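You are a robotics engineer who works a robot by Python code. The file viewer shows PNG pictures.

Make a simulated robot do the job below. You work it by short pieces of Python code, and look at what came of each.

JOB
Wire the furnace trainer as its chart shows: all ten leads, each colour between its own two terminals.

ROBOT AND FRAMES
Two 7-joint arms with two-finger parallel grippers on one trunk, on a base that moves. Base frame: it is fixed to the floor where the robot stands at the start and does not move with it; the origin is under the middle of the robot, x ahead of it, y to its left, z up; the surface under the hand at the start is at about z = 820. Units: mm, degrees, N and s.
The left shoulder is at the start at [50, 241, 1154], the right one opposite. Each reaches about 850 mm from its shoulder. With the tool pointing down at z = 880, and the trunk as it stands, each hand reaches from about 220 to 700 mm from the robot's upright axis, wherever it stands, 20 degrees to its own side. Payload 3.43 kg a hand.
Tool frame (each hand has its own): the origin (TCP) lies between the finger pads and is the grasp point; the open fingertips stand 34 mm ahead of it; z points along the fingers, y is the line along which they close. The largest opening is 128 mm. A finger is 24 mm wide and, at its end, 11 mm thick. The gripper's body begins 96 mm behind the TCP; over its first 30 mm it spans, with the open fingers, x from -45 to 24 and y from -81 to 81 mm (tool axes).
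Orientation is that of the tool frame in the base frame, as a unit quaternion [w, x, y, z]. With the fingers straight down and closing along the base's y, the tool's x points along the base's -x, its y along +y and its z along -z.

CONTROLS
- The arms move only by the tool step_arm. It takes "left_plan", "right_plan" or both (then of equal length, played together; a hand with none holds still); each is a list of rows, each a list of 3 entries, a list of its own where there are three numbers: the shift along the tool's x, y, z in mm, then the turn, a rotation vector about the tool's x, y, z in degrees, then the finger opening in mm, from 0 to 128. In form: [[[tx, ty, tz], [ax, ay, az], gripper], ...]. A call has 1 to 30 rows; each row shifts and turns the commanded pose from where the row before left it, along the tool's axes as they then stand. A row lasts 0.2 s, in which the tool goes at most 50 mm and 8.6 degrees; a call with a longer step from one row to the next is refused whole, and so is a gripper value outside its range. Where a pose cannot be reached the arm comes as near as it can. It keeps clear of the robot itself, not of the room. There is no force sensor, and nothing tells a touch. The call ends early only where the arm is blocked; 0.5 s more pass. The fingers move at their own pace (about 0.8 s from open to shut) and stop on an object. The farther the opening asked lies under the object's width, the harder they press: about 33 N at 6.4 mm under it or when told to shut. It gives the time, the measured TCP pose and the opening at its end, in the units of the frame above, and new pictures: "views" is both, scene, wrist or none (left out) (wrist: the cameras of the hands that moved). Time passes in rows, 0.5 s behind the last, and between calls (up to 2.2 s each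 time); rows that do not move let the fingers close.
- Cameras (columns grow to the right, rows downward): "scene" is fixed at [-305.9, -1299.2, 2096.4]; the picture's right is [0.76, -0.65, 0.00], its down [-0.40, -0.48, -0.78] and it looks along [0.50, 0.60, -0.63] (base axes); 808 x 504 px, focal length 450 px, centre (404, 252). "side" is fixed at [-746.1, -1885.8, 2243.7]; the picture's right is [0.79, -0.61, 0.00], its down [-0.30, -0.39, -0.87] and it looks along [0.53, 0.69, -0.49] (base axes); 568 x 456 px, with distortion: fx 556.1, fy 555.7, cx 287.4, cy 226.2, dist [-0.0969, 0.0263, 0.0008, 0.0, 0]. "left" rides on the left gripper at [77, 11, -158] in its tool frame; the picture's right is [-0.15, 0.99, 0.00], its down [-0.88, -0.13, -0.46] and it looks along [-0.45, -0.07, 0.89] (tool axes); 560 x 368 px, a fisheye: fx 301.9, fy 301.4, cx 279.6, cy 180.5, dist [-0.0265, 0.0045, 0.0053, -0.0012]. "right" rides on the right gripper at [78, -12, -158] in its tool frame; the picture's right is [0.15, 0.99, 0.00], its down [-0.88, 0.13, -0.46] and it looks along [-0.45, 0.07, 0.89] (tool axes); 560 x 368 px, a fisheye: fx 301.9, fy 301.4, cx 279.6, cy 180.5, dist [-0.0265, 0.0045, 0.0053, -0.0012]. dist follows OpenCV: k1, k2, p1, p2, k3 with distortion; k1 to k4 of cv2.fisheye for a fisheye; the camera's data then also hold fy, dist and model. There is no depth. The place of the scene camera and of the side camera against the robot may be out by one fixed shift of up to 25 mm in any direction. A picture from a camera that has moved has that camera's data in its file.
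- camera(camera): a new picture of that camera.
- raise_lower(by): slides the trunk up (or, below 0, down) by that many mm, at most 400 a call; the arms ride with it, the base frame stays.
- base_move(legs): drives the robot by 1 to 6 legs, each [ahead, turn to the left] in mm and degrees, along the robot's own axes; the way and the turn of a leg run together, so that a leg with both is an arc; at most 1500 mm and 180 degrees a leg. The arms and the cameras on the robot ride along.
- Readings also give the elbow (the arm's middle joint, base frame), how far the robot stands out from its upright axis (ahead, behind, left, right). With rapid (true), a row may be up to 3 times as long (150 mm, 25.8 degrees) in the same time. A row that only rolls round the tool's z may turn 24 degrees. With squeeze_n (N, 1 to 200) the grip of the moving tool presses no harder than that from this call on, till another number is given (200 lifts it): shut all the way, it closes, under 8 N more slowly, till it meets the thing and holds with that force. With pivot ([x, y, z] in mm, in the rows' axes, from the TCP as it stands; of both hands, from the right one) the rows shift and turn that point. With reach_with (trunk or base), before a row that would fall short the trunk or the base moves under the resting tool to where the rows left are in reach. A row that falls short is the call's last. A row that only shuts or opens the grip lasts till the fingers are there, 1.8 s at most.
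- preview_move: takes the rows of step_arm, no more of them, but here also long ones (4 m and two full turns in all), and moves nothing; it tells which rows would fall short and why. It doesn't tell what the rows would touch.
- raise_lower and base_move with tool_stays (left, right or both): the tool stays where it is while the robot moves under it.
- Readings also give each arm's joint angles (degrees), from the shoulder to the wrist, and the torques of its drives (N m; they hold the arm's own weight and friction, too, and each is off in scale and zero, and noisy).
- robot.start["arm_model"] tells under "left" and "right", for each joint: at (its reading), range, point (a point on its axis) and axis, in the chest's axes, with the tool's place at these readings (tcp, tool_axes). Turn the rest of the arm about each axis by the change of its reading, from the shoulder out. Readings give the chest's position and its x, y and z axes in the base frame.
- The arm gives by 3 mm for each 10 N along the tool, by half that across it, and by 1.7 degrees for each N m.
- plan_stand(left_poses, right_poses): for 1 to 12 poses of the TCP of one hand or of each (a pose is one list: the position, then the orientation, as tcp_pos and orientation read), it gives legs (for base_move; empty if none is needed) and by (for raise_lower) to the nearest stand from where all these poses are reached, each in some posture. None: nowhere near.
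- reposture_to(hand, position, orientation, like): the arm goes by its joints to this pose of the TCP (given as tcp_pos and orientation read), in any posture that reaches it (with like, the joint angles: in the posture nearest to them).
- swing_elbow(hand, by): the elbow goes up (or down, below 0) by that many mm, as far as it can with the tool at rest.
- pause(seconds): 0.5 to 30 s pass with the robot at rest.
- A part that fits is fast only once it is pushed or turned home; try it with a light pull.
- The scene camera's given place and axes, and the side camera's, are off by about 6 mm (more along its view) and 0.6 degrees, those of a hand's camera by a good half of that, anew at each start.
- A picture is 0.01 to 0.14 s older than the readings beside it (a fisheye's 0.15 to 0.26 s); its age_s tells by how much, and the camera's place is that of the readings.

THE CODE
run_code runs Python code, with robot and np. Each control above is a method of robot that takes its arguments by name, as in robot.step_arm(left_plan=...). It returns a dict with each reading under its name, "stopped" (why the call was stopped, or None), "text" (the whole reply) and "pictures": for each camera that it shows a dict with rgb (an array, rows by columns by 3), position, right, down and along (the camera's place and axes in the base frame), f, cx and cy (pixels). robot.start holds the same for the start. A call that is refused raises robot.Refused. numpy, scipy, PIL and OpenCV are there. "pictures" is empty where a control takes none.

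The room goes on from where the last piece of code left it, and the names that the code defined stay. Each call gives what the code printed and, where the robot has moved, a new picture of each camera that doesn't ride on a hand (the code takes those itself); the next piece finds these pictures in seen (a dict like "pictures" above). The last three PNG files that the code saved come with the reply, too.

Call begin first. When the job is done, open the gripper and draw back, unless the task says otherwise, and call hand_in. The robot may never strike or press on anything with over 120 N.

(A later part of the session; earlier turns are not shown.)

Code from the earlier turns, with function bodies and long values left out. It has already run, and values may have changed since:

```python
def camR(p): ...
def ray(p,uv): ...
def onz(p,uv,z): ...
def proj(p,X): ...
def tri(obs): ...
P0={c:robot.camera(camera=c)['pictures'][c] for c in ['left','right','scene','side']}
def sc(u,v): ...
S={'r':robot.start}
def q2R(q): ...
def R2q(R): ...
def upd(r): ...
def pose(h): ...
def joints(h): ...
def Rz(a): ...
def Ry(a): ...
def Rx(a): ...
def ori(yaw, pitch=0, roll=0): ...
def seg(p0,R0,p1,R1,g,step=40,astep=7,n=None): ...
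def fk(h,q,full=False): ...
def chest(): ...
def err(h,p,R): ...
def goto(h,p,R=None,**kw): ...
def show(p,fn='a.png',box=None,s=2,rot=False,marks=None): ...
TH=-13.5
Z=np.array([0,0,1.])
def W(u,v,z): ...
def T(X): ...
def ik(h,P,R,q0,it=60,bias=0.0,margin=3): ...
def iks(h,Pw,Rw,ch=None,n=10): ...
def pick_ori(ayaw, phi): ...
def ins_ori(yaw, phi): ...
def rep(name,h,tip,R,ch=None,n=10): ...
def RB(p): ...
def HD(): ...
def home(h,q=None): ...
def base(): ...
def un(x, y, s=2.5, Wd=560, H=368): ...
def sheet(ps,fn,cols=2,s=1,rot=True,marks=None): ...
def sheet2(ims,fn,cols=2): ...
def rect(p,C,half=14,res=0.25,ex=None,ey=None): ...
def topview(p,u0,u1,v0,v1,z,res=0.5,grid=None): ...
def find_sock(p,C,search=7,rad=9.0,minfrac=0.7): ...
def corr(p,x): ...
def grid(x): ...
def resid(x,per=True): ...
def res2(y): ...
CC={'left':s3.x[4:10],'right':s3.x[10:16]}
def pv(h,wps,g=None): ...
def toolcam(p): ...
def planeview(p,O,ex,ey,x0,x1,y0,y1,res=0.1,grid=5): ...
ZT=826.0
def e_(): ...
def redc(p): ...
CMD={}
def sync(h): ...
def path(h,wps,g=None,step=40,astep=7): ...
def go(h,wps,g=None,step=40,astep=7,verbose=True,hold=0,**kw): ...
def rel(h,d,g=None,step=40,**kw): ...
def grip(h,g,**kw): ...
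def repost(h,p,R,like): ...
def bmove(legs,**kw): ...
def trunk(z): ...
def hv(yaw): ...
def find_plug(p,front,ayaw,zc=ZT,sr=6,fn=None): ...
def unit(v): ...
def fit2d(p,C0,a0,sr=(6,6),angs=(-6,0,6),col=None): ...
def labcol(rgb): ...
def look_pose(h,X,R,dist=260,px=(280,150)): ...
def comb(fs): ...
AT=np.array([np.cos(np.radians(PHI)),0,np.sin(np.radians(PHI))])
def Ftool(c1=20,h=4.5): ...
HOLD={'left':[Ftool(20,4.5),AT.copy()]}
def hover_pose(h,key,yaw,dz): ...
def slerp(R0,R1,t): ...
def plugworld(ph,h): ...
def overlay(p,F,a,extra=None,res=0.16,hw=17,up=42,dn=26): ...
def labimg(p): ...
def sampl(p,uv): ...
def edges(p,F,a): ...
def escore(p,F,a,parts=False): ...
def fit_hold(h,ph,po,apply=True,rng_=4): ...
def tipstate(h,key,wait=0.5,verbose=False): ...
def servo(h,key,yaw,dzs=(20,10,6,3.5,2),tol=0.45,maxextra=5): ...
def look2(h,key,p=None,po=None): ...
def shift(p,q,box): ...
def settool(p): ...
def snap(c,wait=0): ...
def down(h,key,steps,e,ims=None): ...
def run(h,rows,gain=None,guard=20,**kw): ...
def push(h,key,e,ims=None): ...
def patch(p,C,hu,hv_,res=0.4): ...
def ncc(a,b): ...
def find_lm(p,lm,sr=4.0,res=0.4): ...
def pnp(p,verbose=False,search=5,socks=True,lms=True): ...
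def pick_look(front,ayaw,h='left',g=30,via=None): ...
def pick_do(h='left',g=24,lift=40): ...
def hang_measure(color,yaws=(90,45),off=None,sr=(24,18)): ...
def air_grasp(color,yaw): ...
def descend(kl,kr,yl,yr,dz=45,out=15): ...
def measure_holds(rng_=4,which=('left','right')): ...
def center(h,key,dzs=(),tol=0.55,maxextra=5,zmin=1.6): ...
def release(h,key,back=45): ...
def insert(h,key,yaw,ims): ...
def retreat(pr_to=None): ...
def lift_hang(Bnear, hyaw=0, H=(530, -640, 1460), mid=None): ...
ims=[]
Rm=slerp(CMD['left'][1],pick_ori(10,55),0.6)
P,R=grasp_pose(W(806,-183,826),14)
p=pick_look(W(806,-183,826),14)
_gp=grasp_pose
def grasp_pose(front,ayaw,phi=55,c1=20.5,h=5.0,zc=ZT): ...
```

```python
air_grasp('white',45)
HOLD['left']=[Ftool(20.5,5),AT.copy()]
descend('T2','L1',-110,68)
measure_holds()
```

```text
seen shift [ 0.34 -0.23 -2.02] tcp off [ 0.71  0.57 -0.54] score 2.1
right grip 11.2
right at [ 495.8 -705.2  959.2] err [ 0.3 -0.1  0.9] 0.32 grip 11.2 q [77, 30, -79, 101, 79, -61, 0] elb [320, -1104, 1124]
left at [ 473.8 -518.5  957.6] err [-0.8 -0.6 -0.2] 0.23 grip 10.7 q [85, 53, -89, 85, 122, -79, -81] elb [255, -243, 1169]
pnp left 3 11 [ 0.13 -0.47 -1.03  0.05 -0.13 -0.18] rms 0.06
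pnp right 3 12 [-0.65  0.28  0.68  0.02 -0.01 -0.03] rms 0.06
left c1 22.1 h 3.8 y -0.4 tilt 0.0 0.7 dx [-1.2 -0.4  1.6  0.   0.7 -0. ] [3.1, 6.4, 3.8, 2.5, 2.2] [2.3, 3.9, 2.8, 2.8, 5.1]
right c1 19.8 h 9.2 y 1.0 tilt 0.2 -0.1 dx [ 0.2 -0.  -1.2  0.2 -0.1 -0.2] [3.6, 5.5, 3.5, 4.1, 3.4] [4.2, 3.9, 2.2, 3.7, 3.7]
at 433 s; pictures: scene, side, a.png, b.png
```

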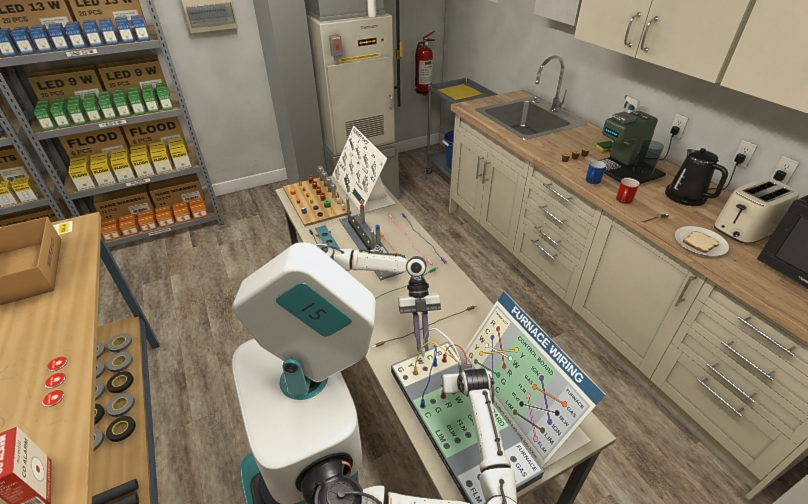

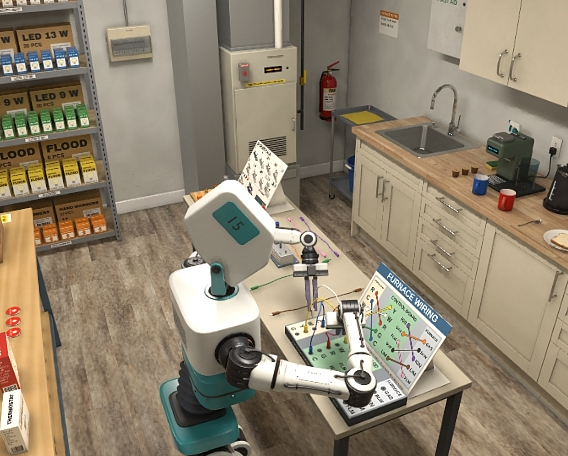

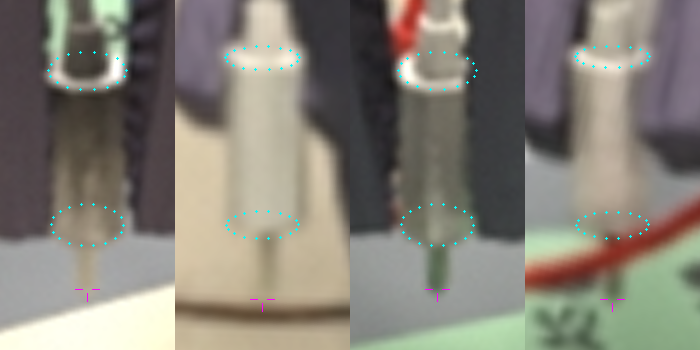

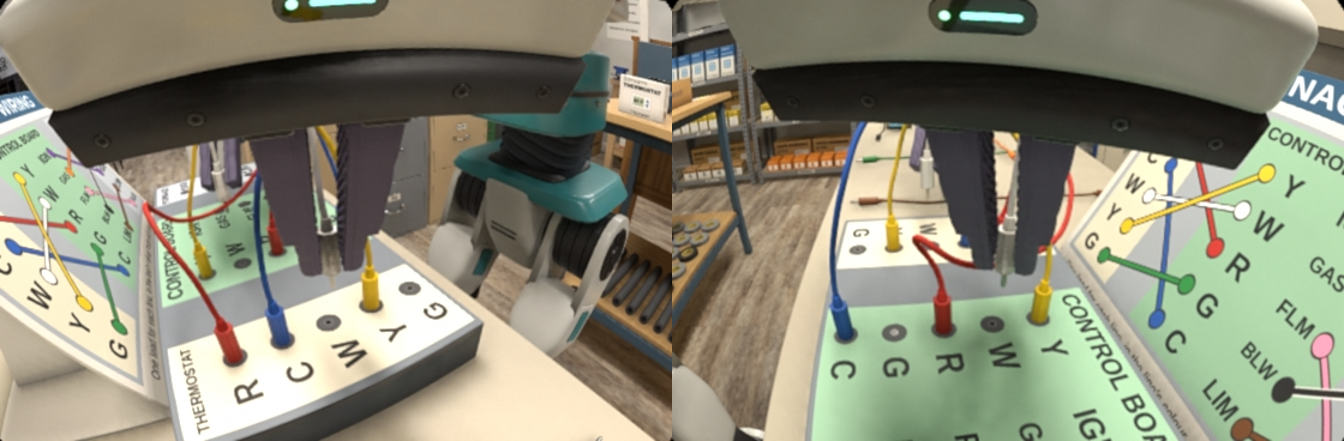

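```python
ims=[]
if insert('left','T2',-92,ims): insert('right','L1',86,ims)
sheet2(ims,'a.png',8)
```

```text
left T2 (-3.0 -0.7 14.2) (0.7 -0.4 9.0) (0.8 0.8 4.0) (0.8 0.7 3.0) (-0.5 0.2 2.0) n 10
 cmd -6.0 tip [-0.4 -1.  -4.8] n 10 tq1 13.4
 cmd -14.0 tip [-0.4 -1.  -9.3] n 9 tq1 13.03
 cmd -21.0 tip [ -0.4  -1.1 -14.7] n 9 tq1 11.59
 cmd -24.0 tip [ -0.3  -1.1 -14.8] n 9 tq1 8.18
 cmd -16.3 tip [ -0.4  -1.  -14.8] n 9 tq1 14.58
HOME
left grip 19.5
right L1 (0.0 0.3 17.3) (0.6 0.5 8.1) (0.1 -0.5 4.1) (-0.8 -0.1 3.2) (-0.7 -0.1 3.2) (-0.7 -0.1 3.3) (0.5 0.4 2.2) (0.6 0.3 2.2) (0.2 -0.7 1.2) n 14
 cmd -6.0 tip [ 0.1  0.2 -4.3] n 16 tq1 11.61
 cmd -14.0 tip [ 0.1  0.3 -9.5] n 14 tq1 9.38
 cmd -21.0 tip [  0.2   0.3 -14.3] n 16 tq1 9.69
 cmd -24.0 tip [  0.2   0.4 -14.3] n 16 tq1 7.74
 cmd -15.8 tip [  0.2   0.3 -14.3] n 17 tq1 11.57
HOME
right grip 20.2
at 468 s; pictures: scene, side, a.png
```

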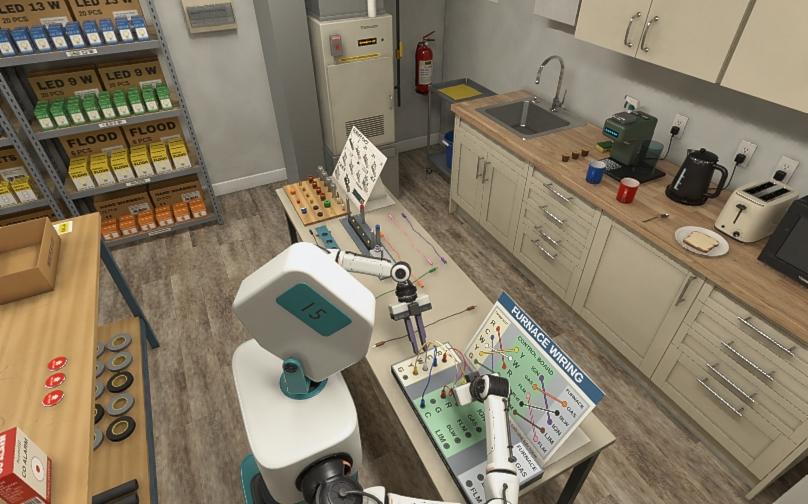

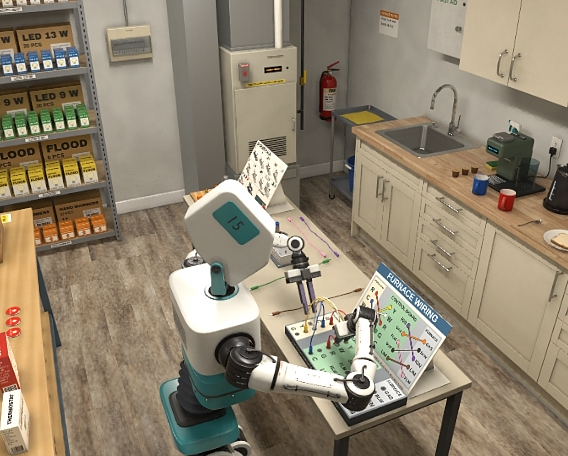

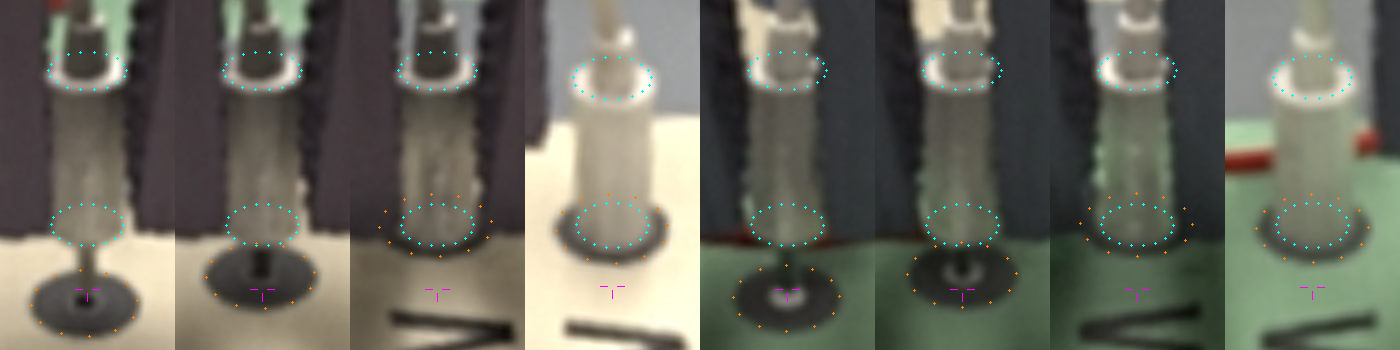

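```python
retreat(W(450,-850,1170))
goto('left',W(520,-420,1120),ori(TH-75,45),verbose=False)
trunk(1085)
Rm=slerp(CMD['left'][1],pick_ori(10,55),0.6)
goto('left',W(580,-300,1030),Rm,g=100,verbose=False)
R=pick_ori(25,50); goto('left',look_pose('left',W(640,-120,826),R,330,(280,150)),R)
p1=snap('left',0.6); show(p1,'a.png',s=2)
topview(p1,630,710,-200,-90,824,0.15,10).save('b.png')
```

```text
trunk None [-166.9, -700.7, 1085.1]
left at [ 561.2 -164.8  952.6] err [-2.2  0.4 -1.4] 0.19 grip 100.0 q [93, 84, -90, 101, 53, -57, -128] elb [105, -170, 1089]
at 480 s; pictures: scene, side, a.png, b.png
```

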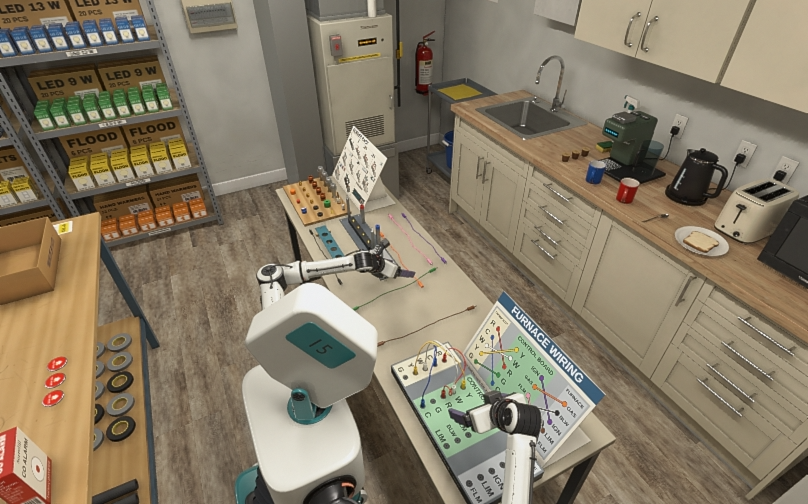

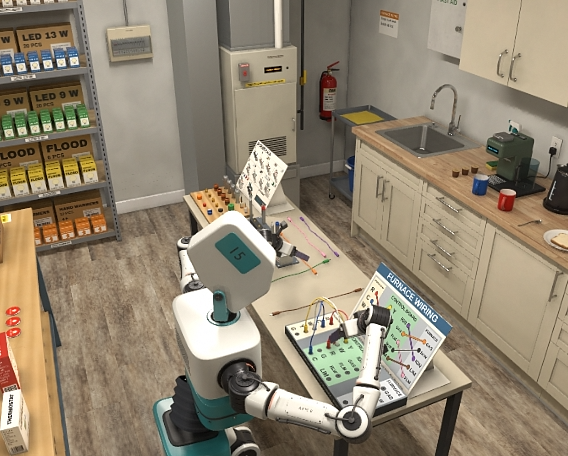

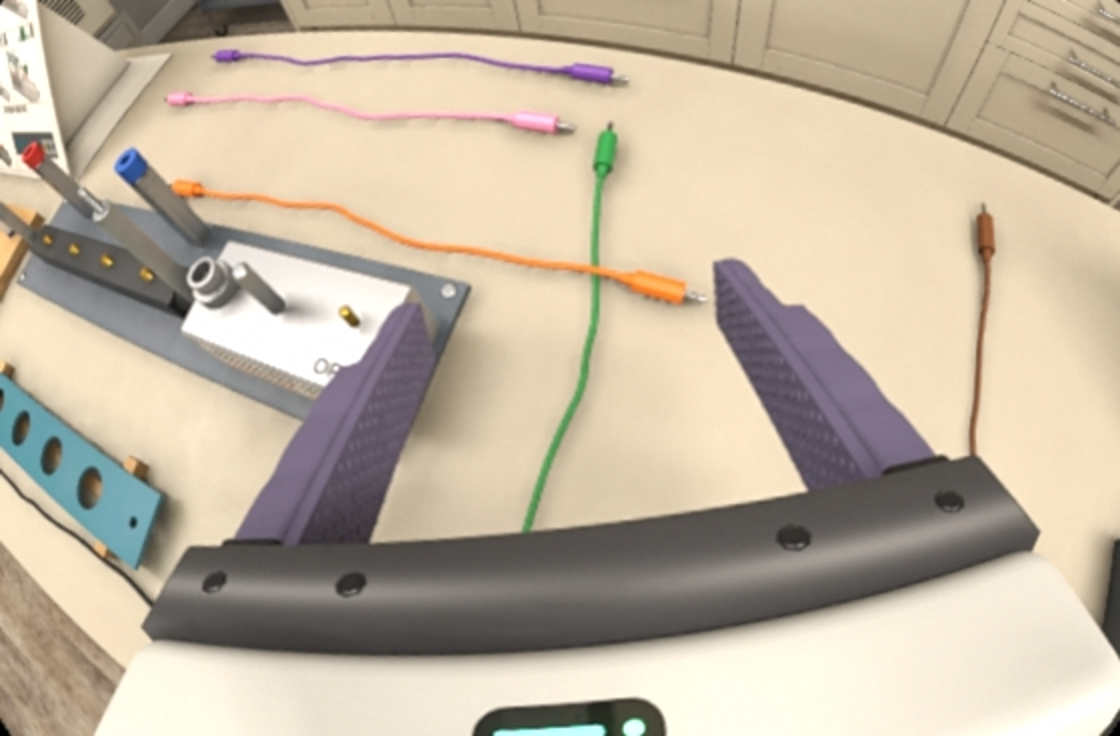

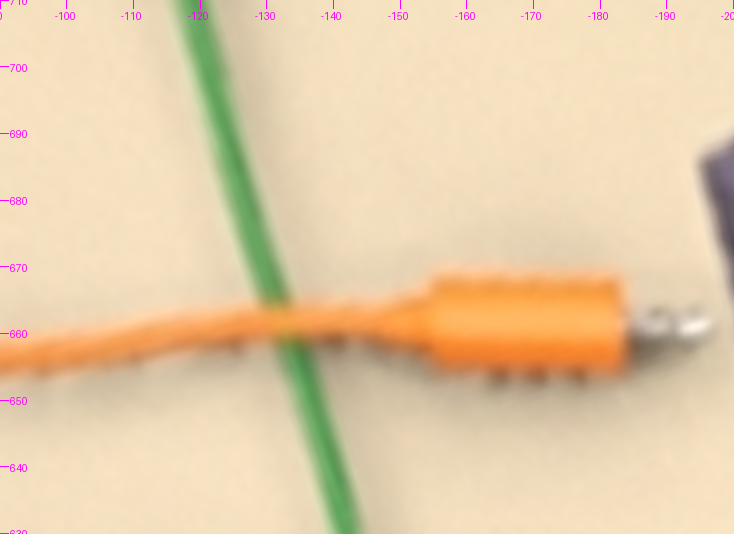

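```python
pl0=corr(P0['left'],CC['left'])
h2=lambda x,y:(x/2-.25,y/2-.25)
for nm,a,b in [('valve top near-left',(181,327),(524,381)),('valve top far-left',(228,241),(519,459)),('silver post',(92,203),(570,512)),('knob',(205,275),(494,434)),('stub',(243,272),(415,447))]:
    X,e=tri([(p1,h2(*a)),(pl0,h2(*b))]); print(nm,T(X),e)
X,e=tri([(p1,h2(128,160)),(P0['scene'],sc(412,266))]); print('blue post',T(X),e)
X,e=tri([(p1,h2(32,153)),(P0['scene'],sc(357,197))]); print('red post',T(X),e)
print('valve far-right top',T(onz(p1,h2(412,288),872)),'plate corner',T(onz(p1,h2(471,285),826)))
for nm,a,b in [('green',(607,135),(603,170)),('pink',(557,125),(514,120)),('purple',(613,76),(574,70)),('orange',(685,293),(634,282)),('brown',(985,217),(988,252))]:
    A=onz(p1,h2(*a),826);B=onz(p1,h2(*b),826); d=T(A-B); print(nm,T(A),np.degrees(np.arctan2(d[1],d[0])))
print(T(onz(pl0,[h2(405,103),h2(453,103),h2(976,189),h2(945,182)],826)))
```

```text
valve top near-left [542.25  74.32 870.38] [array([0.1, 2. ]), array([0.4, 1.8])]
valve top far-left [602.46  74.09 871.06] [array([0. , 0.8]), array([0.1, 0.7])]
silver post [572.89 104.63 953.9 ] [array([-0.1, -0.7]), array([-0.1, -0.7])]
knob [571.94  57.42 888.07] [array([0.1, 1.3]), array([0.2, 1.1])]
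stub [572.78   9.82 908.23] [array([0.1, 1.3]), array([0.2, 1. ])]
blue post [668.76 278.2  856.35] [array([ 1.5, -3.6]), array([-1.3,  0.6])]
red post [646.75 415.69 892.08] [array([ 1.1, -4.1]), array([-1.4,  0.9])]
valve far-right top [602.63 -61.02 872.  ] plate corner [632.65 -68.53 826.  ]
green [ 761.25 -109.69  826.  ] 11.921871750427156
pink [762.25 -74.89 826.  ] -87.02240072114736
purple [820.25 -96.78 826.  ] -90.09715279746878
orange [ 660.48 -184.48  826.  ] -87.21905035138785
brown [ 783.38 -371.48  826.  ] 1.3338086761660843
[[373.48 -15.32 826.  ]
 [372.78  15.49 826.  ]
 [372.8  398.12 826.  ]
 [374.4  365.6  826.  ]]
at 480 s; pictures: none, as the robot has not moved
```

```python
P,R=grasp_pose(W(761,-109.7,826),14)
pv('left',[(P+Z*110-hv(14)*40,R),(P,R)])
p=pick_look(W(761,-109.7,826),14)
S['pk']=(S['pk'][0],S['pk'][1]+3)
pick_do(g=23,lift=8)
z0=CMD['left'][0][2]
go('left',[(W(712,-220,z0+2),pick_ori(-5,55)),(W(690,-320,z0+5),pick_ori(-20,55))],step=15)
p=snap('left',0.5); show(p,'b.png',s=1.5)
```

```text
preview left every row is in reach
left at [ 720.7 -117.3  896.2] err [-0.1  2.5  0.9] 0.14 grip 29.9 q [85, 56, -94, 47, 85, -28, -170] elb [241, -232, 1067]
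plug front [ 760.3 -109.8  826. ] yaw 8.6 score 4.85
plug front [ 760.4 -110.5  826. ] yaw 8.7 score 4.62
left at [ 719.4 -118.5  856.5] err [-1.2 -2.   6.2] 1.24 grip 22.7 q [81, 55, -95, 45, 89, -22, -172] elb [244, -233, 1055]
left grip 10.6
STOPPED/SHORT None [ 19.76 161.72  -1.51] about the tool's z of: [0.0, -360.0]
trunk travel left (down, up): [-256.0, 145.0]
robot x, y, heading: [-165.9, -699.3, -14.4]
stands out: [738.0, 280.0, 623.0, 540.0]
chest position: [-165.9, -699.9, 1079.5]
chest axes: [[0.9701, -0.2428, 0.0004], [0.2428, 0.9701, -0.0001], [-0.0004, 0.0002, 1.0]]
left at [ 709.8 -158.3  864.7] err [ 19.8 161.7  -1.5] 26.68 grip 10.6 q [89, 60, -106, 56, 92, -20, -171] elb [227, -221, 1072]
Traceback (most recent call last):
  File "code59", line 8, in <module>
    go('left',[(W(712,-220,z0+2),pick_ori(-5,55)),(W(690,-320,z0+5),pick_ori(-20,55))],step=15)
    ~~^^^^^^^^^^^^^^^^^^^^^^^^^^^^^^^^^^^^^^^^^^^^^^^^^^^^^^^^^^^^^^^^^^^^^^^^^^^^^^^^^^^^^^^^^
  File "code22", line 35, in go
    if S['bad']: raise RuntimeError('move fell short')
                 ^^^^^^^^^^^^^^^^^^^^^^^^^^^^^^^^^^^^^
RuntimeError: move fell short
at 489 s; pictures: scene, side, a.png
```

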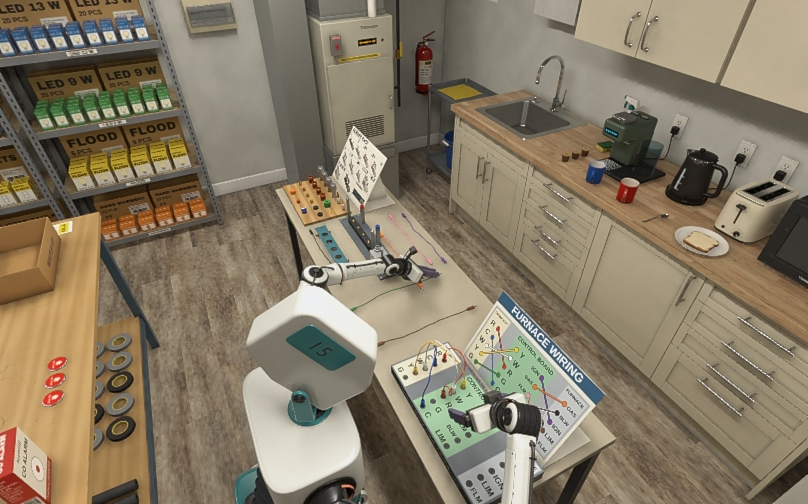

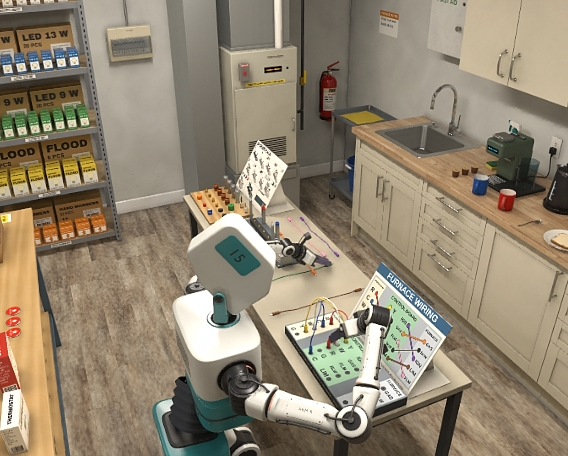

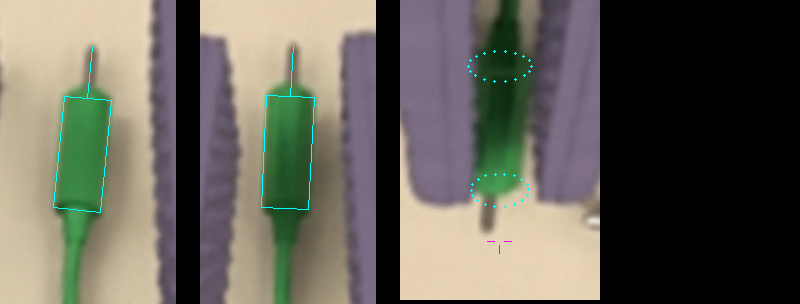

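```python
print(S['r']['text'][:200]); 
wp=[(W(700,-200,866),pick_ori(16,55)),(W(690,-290,864),pick_ori(18,55))]
pv('left',wp)
go('left',wp,step=15)
p=snap('left',0.5); show(p,'b.png',s=1.5)
goto('left',W(690,-290,858),None,step=4)
grip('left',30)
rel('left',Z*50)
p=snap('left',0.5); show(p,'a.png',s=2)
```

```text
t: 489.0
left_tcp_pos: [653.2, -319.6, 864.7]
left_orientation: [0.027, 0.884, -0.053, 0.463]
left_grip_width: 10.6
left_joint angles: [89.2, 60.1, -106.4, 56.8, 92.1, -20.5, -171.8]
left_joint torque
preview left every row is in reach
left at [ 690.6 -290.2  865. ] err [ 0.7 -0.2  1. ] 0.5 grip 10.6 q [91, 57, -106, 85, 36, -46, -104] elb [243, -231, 1075]
left at [ 688.5 -288.5  858.7] err [-1.5  1.5  0.7] 0.28 grip 10.6 q [90, 57, -106, 85, 35, -45, -103] elb [241, -230, 1076]
left grip 29.9
left at [ 689.3 -290.4  910.7] err [-0.2 -0.9  2.5] 0.19 grip 29.9 q [96, 57, -106, 86, 42, -49, -109] elb [237, -230, 1099]
at 496 s; pictures: scene, side, b.png, a.png
```

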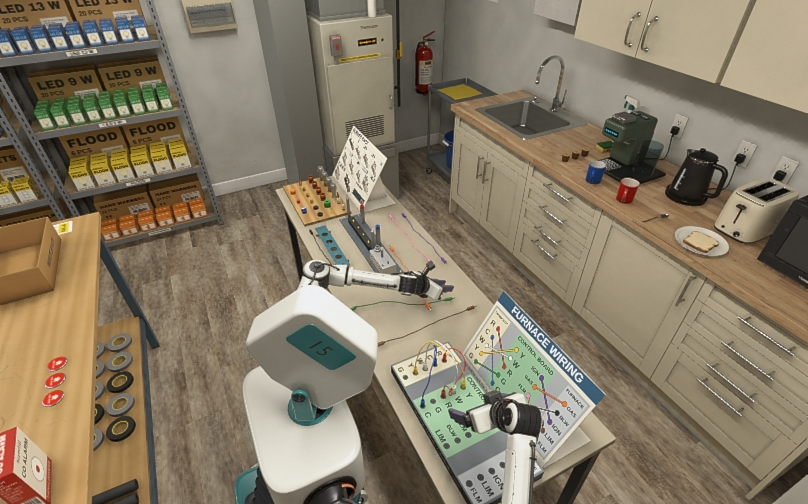

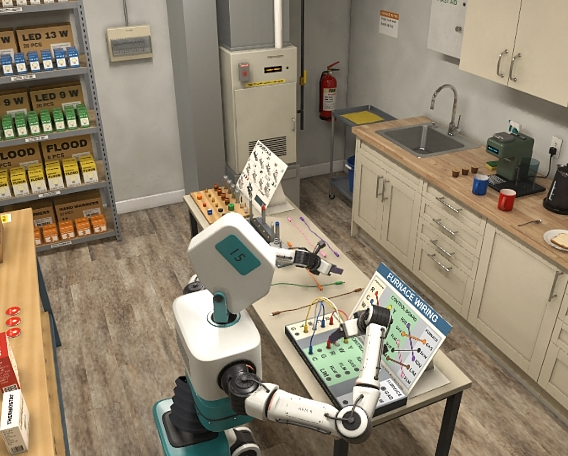

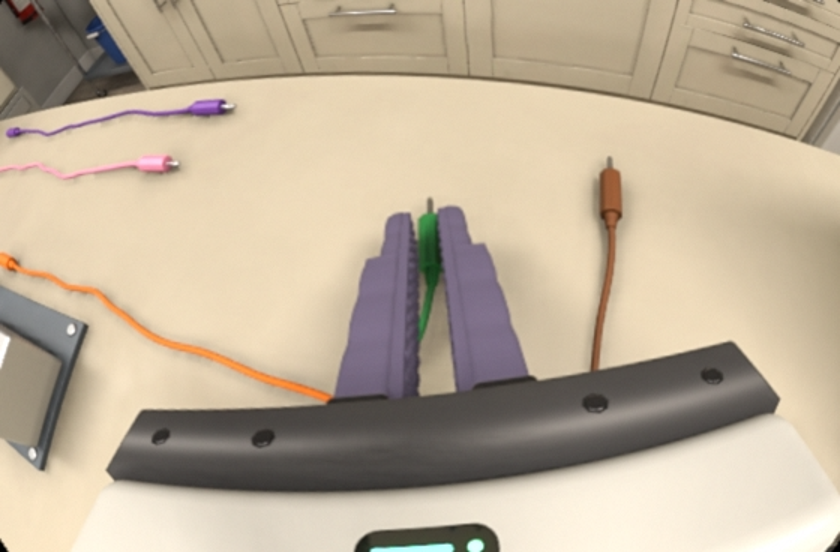

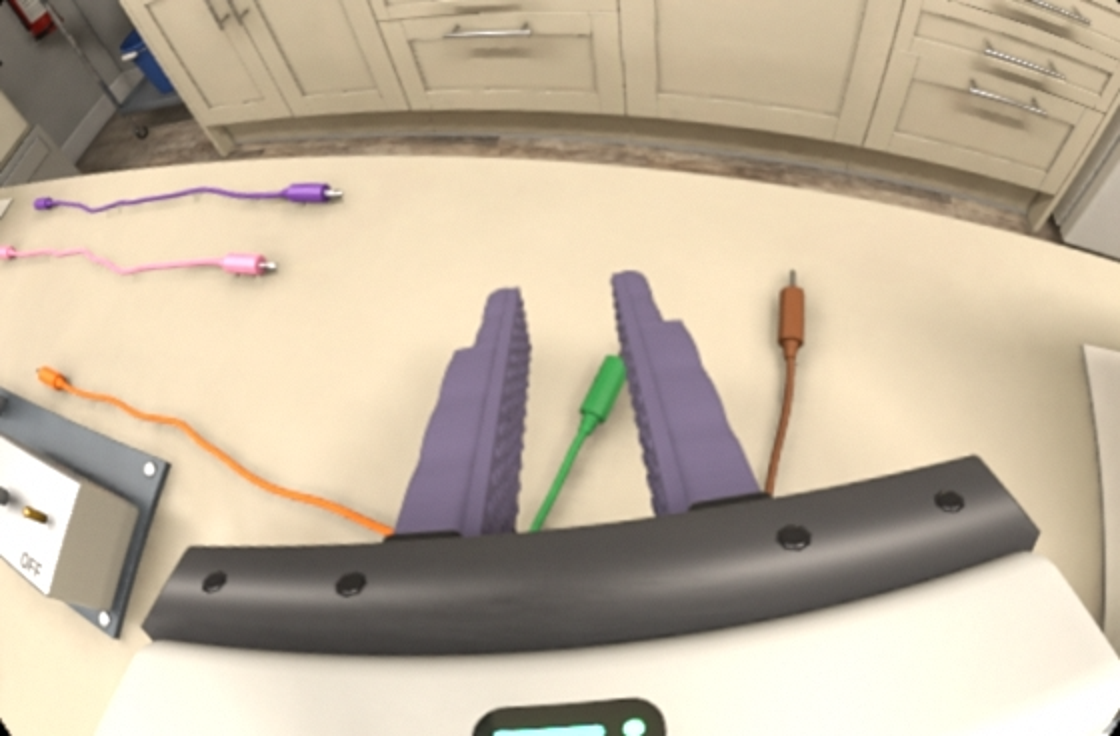

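```python
print('plate corner',T(onz(p,h2(170,462),826)))
trunk(1170)
R=pick_ori(20,45); goto('left',look_pose('left',W(620,-230,826),R,400,(280,175)),R,g=128)
p1=snap('left',0.6); show(p1,'a.png',s=2)
topview(p1,480,850,-420,150,825,0.5,50).save('b.png')
```

```text
plate corner [634.73 -69.15 826.  ]
trunk None [-166.3, -699.6, 1163.2]
left at [ 552.1 -275.4 1039.4] err [-3.5 -4.6  2.4] 0.13 grip 128.2 q [107, 78, -103, 112, 56, -67, -119] elb [136, -181, 1188]
at 499 s; pictures: scene, side, a.png, b.png
```

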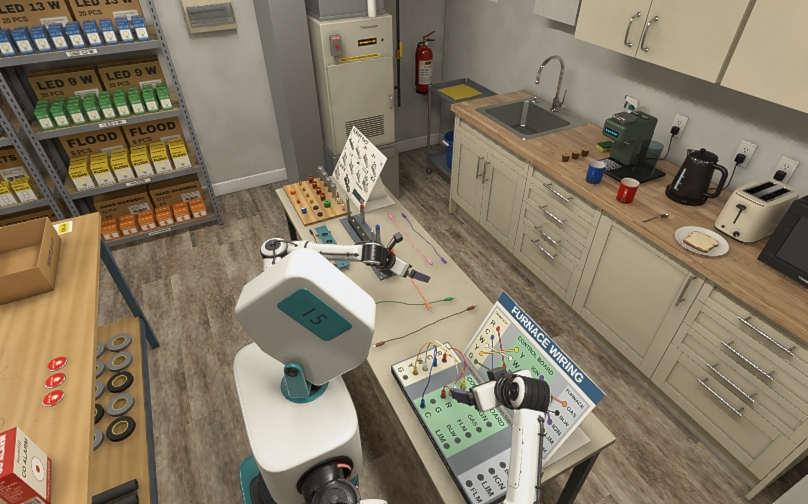

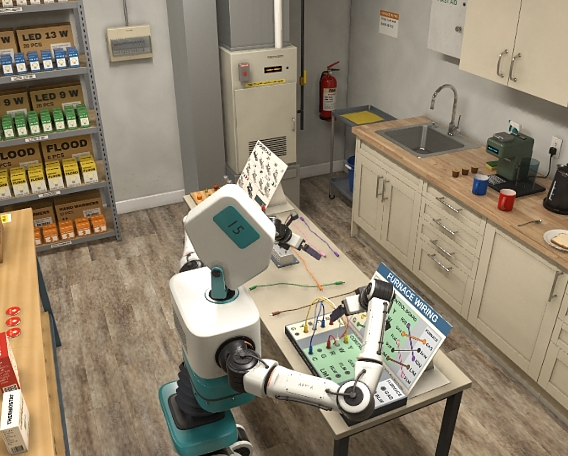

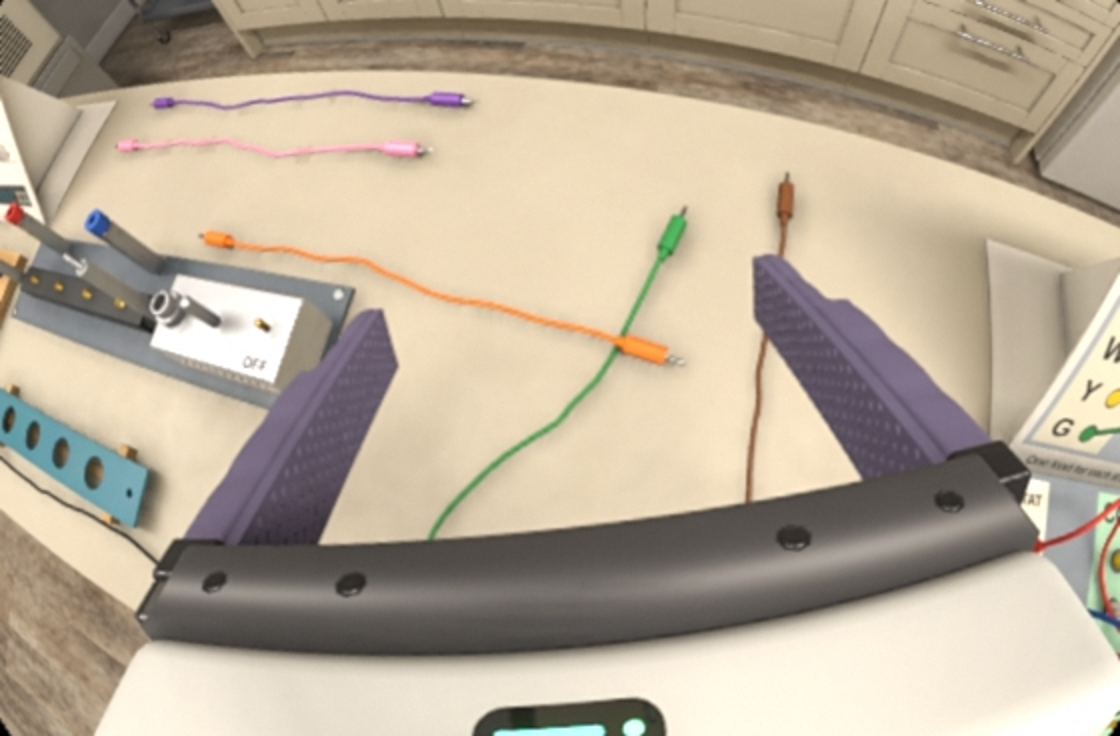

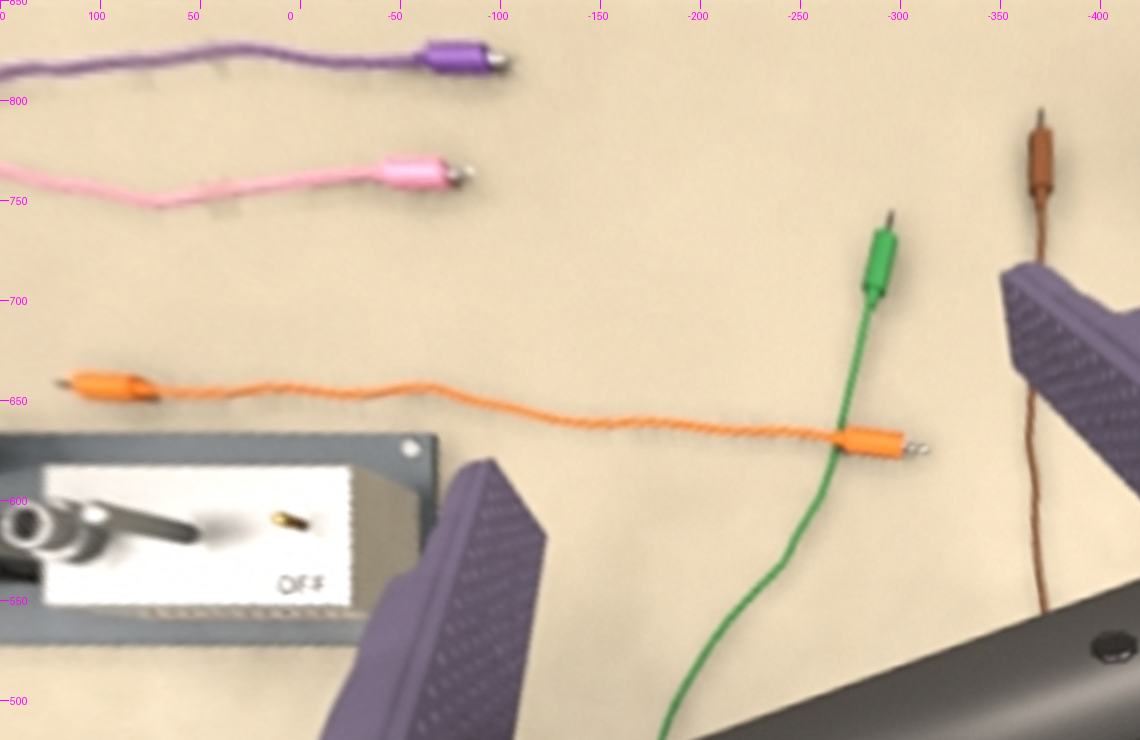

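```python
Fo,yo=find_plug(p1,W(628,-301,826),-95,fn='a.png')
rear=Fo-hv(yo)*28; ay=yo+180
P,R=grasp_pose(rear,ay,phi=32,c1=17,h=5)
R2=pick_ori(50,35); P2=W(400,-430,880)
wp=[(P+Z*100,R),(P+Z*30,R)]
pv('left',wp+[(P,R),(P+Z*25,R),(W(520,-400,880),pick_ori(65,35)),(P2,R2)])
for nm,(a,b) in {'g':(P,R),'end':(P2,R2)}.items(): rep(nm,'left',a+b[:,2]*30,b)
```

```text
plug front [ 627.2 -300.7  826. ] yaw -96.5 score 4.68
preview left every row is in reach
g left [(32, [84, 30, -104, 48, -113, 82, 109], [334, -344, 1137]), (26, [76, 30, -85, 48, 51, -88, -74], [327, -342, 1107]), (21, [54, 4, 6, 48, -33, -94, -108], [318, -456, 1006])]
end left [(11, [84, 52, -106, 133, 47, -101, -46], [260, -246, 1144]), (7, [3, -16, -4, 133, 134, 105, 27], [90, -567, 874])]
at 499 s; pictures: scene, side, a.png
```

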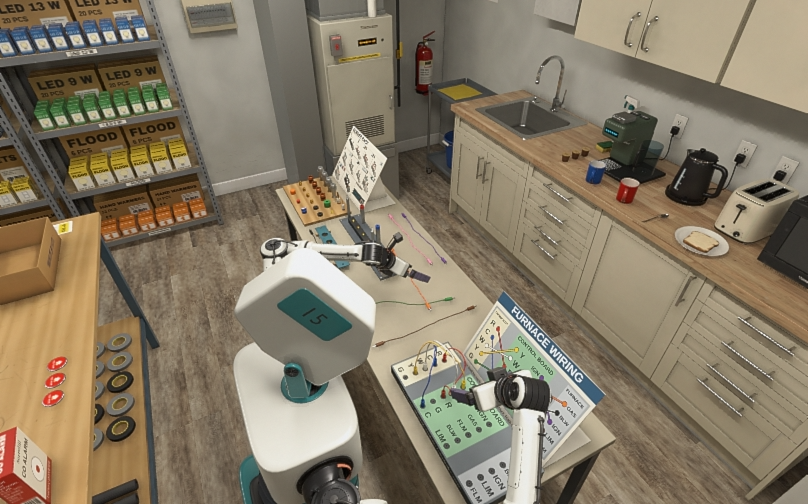

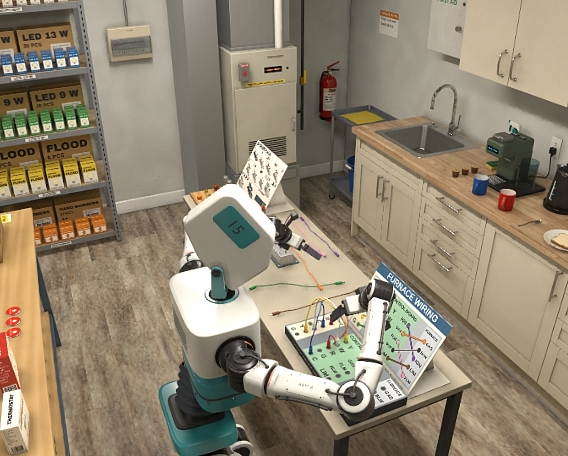

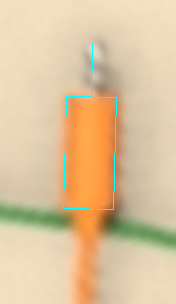

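```python
go('left',[(P+Z*110,R),(P+Z*35,R)],g=32)
p=snap('left',0.6); Fo2,yo2=find_plug(p,Fo,yo,sr=4); ims=[S['im']]
P,R=grasp_pose(Fo2-hv(yo2)*28,yo2+180,phi=32,c1=18,h=4.5)
goto('left',P+Z*12,R,verbose=False); goto('left',P,R,step=5)
grip('left',0)
rel('left',Z*25,step=10,verbose=False)
p=snap('left',0.5); ims.append(show(p,None,box=(210,90,370,250),s=2)); sheet2(ims,'a.png',2)
assert 9.5<S['r']['left_grip_width']<13
R2=pick_ori(48,35); Pd=W(415,-415,P[2]+12)
go('left',[(W(540,-385,P[2]+25),pick_ori(68,35)),(Pd,R2)],step=15)
goto('left',Pd-Z*10,R2,step=4)
grip('left',34); rel('left',Z*60,verbose=False)
R=pick_ori(35,45); goto('left',look_pose('left',W(620,-180,826),R,380,(280,175)),R,g=128)
p1=snap('left',0.6)
topview(p1,480,850,-420,150,825,0.5,50).save('b.png')
```

```text
left at [ 626.7 -297.1  893.3] err [-0.8  0.5  2.1] 0.15 grip 32.5 q [88, 31, -104, 51, 67, -86, -71] elb [331, -339, 1157]
plug front [ 625.3 -301.5  826. ] yaw -96.7 score 5.98
left at [ 628.  -299.5  857.5] err [ 2.4 -0.1  0.8] 0.15 grip 32.5 q [84, 29, -104, 49, 66, -83, -71] elb [332, -345, 1136]
left grip 10.9
left at [ 414.  -413.8  869.9] err [-1.   1.2  1.2] 0.19 grip 10.9 q [88, 54, -113, 130, 45, -94, -49] elb [253, -239, 1159]
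left at [ 415.6 -414.9  858.6] err [ 0.6  0.  -0.1] 0.35 grip 10.9 q [87, 53, -113, 128, 44, -93, -49] elb [255, -241, 1151]
left grip 33.7
left at [ 574.8 -230.7 1018.7] err [1.8 0.8 0.6] 0.27 grip 127.9 q [105, 71, -106, 102, 52, -71, -106] elb [168, -191, 1194]
at 517 s; pictures: scene, side, a.png, b.png
```

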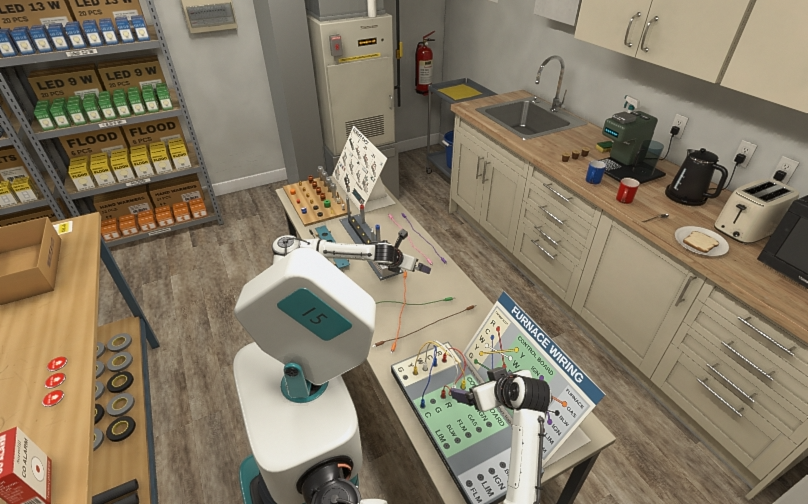

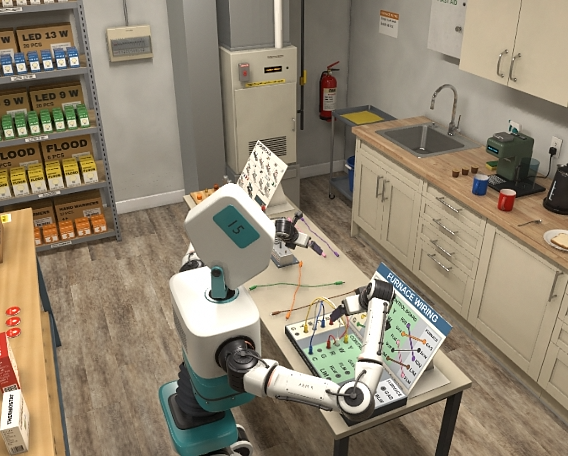

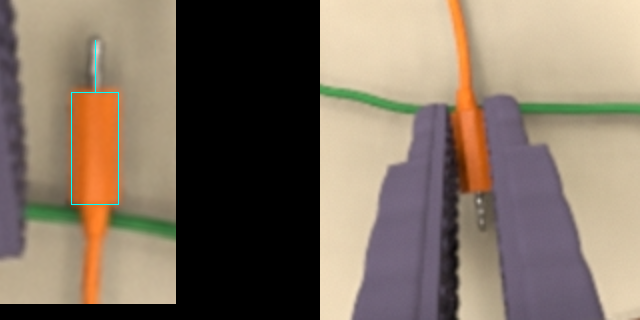

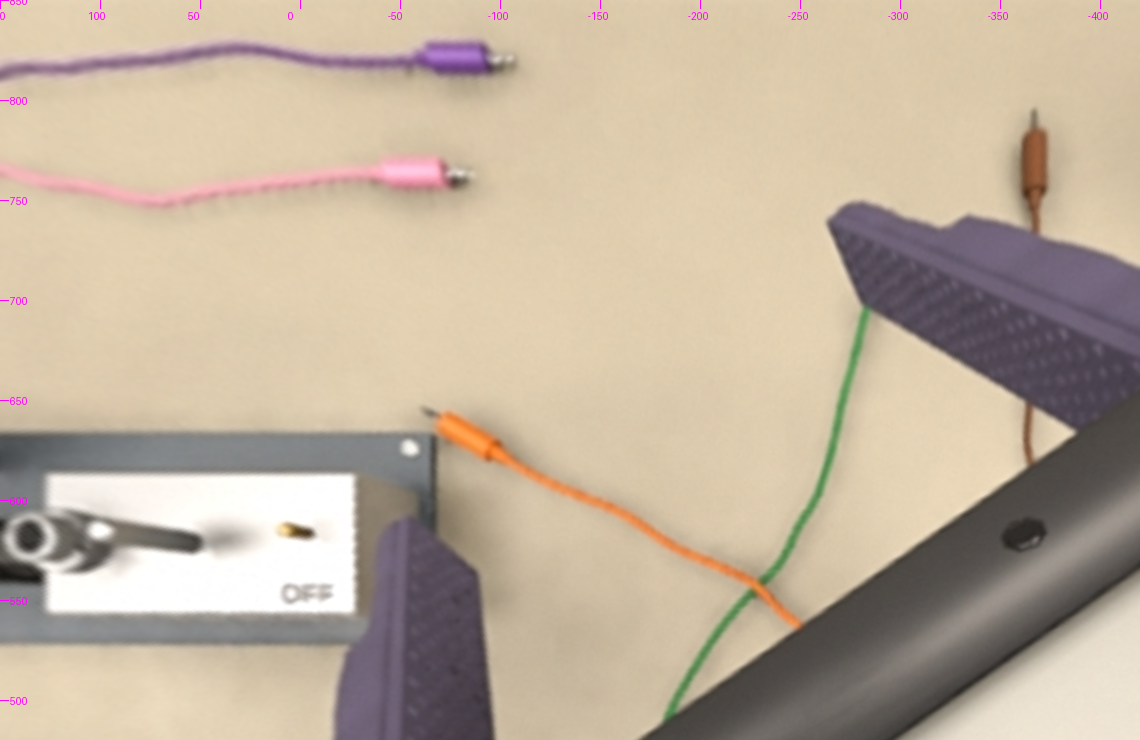

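```python
goto('left',W(520,-500,1170),pick_ori(15,65),g=30)
goto('right',W(450,-880,1170),ori(TH+80,45),g=60)
trunk(1225)
print(S['r']['stands out'],T(S['r']['right_elbow']),T(S['r']['left_elbow']))
def drive(u,v,hd_final=None,reverse=False):
    b=base(); d=np.array([u,v])-b[:2]; L=np.linalg.norm(d); hd=np.degrees(np.arctan2(d[1],d[0]))
    if reverse: hd+=180; L=-L
    wrap=lambda a:(a+180)%360-180
    r=bmove([[0,wrap(hd-b[2])]]); assert not r['stopped']
    b=base()
    if abs(wrap(hd-b[2]))>0.8: bmove([[0,wrap(hd-b[2])]])
    r=bmove([[L*0.9,0]]); assert not r['stopped']
    b=base(); rem=(np.array([u,v])-b[:2])@np.array([np.cos(np.radians(b[2])),np.sin(np.radians(b[2]))])
    r=bmove([[rem,0]]); assert not r['stopped']
    if hd_final is not None:
        r=bmove([[0,wrap(hd_final-base()[2])]]); assert not r['stopped']
drive(55,70,reverse=True)
```

```text
left at [ 519.1 -499.5 1169.7] err [-0.9  0.5 -0.3] 0.17 grip 30.1 q [116, 49, -96, 131, 47, -95, -86] elb [251, -260, 1260]
right at [ 450.1 -881.6 1172.1] err [ 0.2 -1.6  2.1] 0.22 grip 59.8 q [88, 56, -56, 101, 120, -83, -28] elb [232, -1212, 1179]
trunk None [-165.3, -701.0, 1224.8]
[557.0, 280.0, 524.0, 563.0] [  232.34 -1212.77  1231.4 ] [ 251.89 -258.85 1323.  ]
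base None [   3.31 -718.89  -92.  ]
base None [  -0.23 -719.54  -93.8 ]
base None [ 55.75  -4.31 -94.4 ]
base None [ 56.26  71.1  -94.4 ]
at 532 s; pictures: scene, side
```

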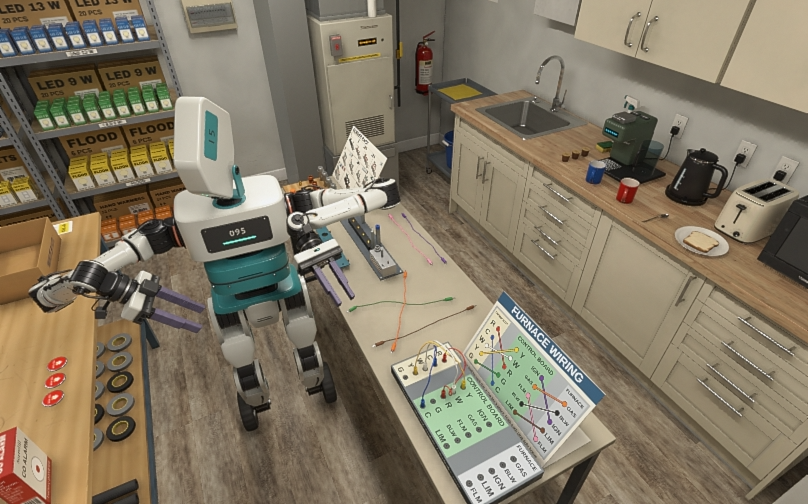

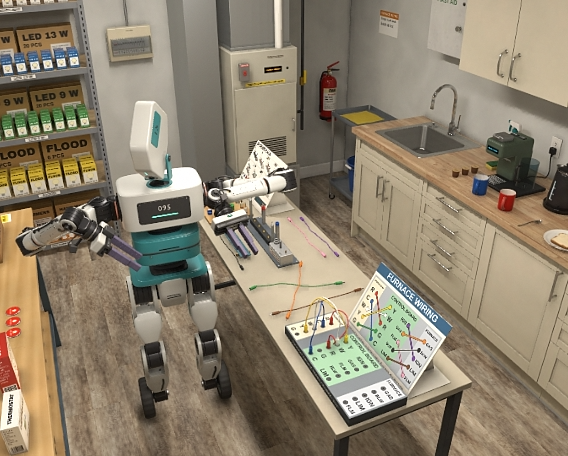

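```python
trunk(1175)
print(T(pose('left')[0]))
for nm,a in [('purple',(153,103)),('pink',(117,145))]: pass
swing=[(W(520,-400,1170),pick_ori(-35,62)),(W(740,-200,1130),pick_ori(10,60)),(W(820,50,1080),pick_ori(55,55)),(W(800,200,1010),pick_ori(85,52))]
P,R=grasp_pose(W(815,315,826),90)
pv('left',swing+[(P+Z*45,R),(P,R)])
rep('purple','left',P+R[:,2]*30,R)
```

```text
trunk None [74.9, 55.0, 1176.8]
[ 244.2  -460.72 1174.6 ]
preview left left hand would fall short: row 2, 3, 4, 5, 6, 7 (row 2: joint 3, 6 at its end (1 is at the shoulder); short by 71.0 mm and 11.0 degrees; another posture of the arm reaches the last pose; with reach_with the robot looks for a place from which the rows are in reach)
purple left [(43, [-22, 93, -97, 55, -34, 47, 118], [606, -19, 1178]), (32, [-5, 42, 112, 55, -63, -83, -104], [522, 12, 964]), (28, [2, 45, 119, 55, 104, 77, 73], [530, -15, 972])]
at 533 s; pictures: scene, side
```

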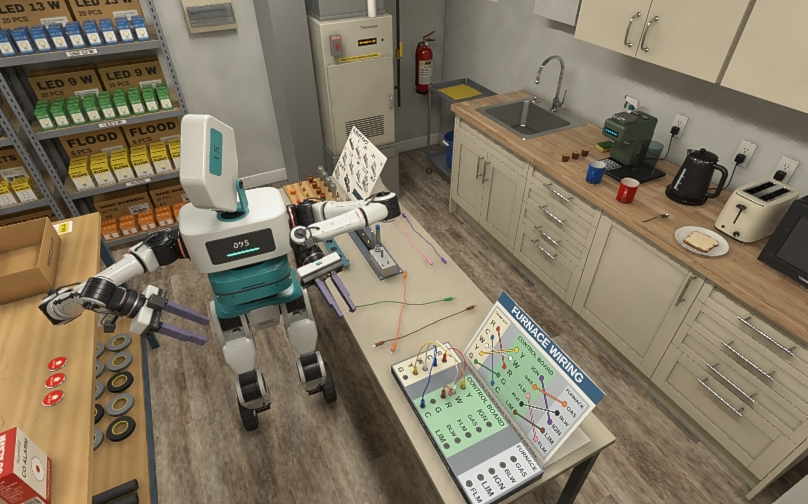

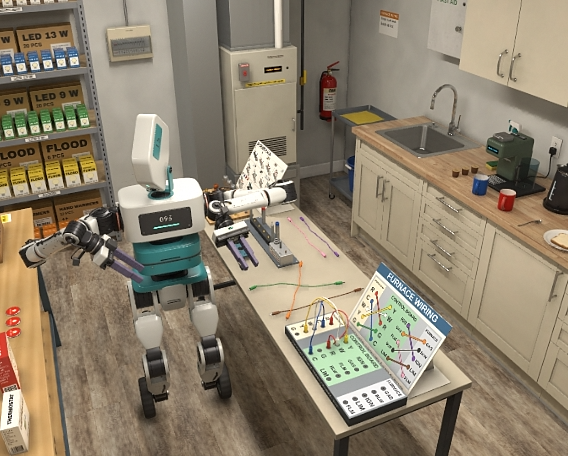

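```python
def simpath(h,wps,ch,q0,n=6):
    c,Rc=ch; q=np.array(q0,float); p,R=fk(h,q); p=Rc@p+c; R=Rc@R
    for p1,R1 in wps:
        for t in np.arange(1,n+1)/n:
            q,e=ik(h,Rc.T@(p+(p1-p)*t-c),Rc.T@slerp(R,R1,t),q,it=20,bias=0.15,margin=1)
        p,R=p1,R1; print('  ',[int(x) for x in q],'e %.1f'%e,'elb',[int(x) for x in T(Rc@fk(h,q,True)[2][3]+c)])
for (u,v,hd,z) in [(70,-50,-55,1140),(85,-90,-40,1120)]:
    print(u,v,hd)
    simpath('left',[(W(720,-100,1130),pick_ori(5,62)),(W(800,100,1080),pick_ori(50,55)),(W(800,200,1010),pick_ori(85,52)),(P,R)],(W(u,v,z),Rz(TH+hd)),joints('left'))
```

```text
70 -50 -55
   [121, 79, -101, 130, 43, -114, -90] e 7.6 elb [580, 167, 1175]
   [104, 91, -90, 106, 36, -114, -84] e 79.8 elb [556, 217, 1142]
   [78, 90, -75, 81, 44, -114, -64] e 83.2 elb [559, 212, 1141]
   [54, 85, -83, 62, 55, -95, -51] e 0.0 elb [569, 193, 1116]
85 -90 -40
   [123, 62, -102, 124, 49, -107, -87] e 0.0 elb [554, 177, 1204]
   [124, 71, -114, 99, 47, -114, -79] e 13.2 elb [540, 218, 1179]
   [120, 68, -126, 74, 58, -114, -61] e 12.9 elb [549, 202, 1175]
   [81, 68, -106, 57, 53, -98, -55] e 0.0 elb [558, 193, 1094]
at 533 s; pictures: none, as the robot has not moved
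```

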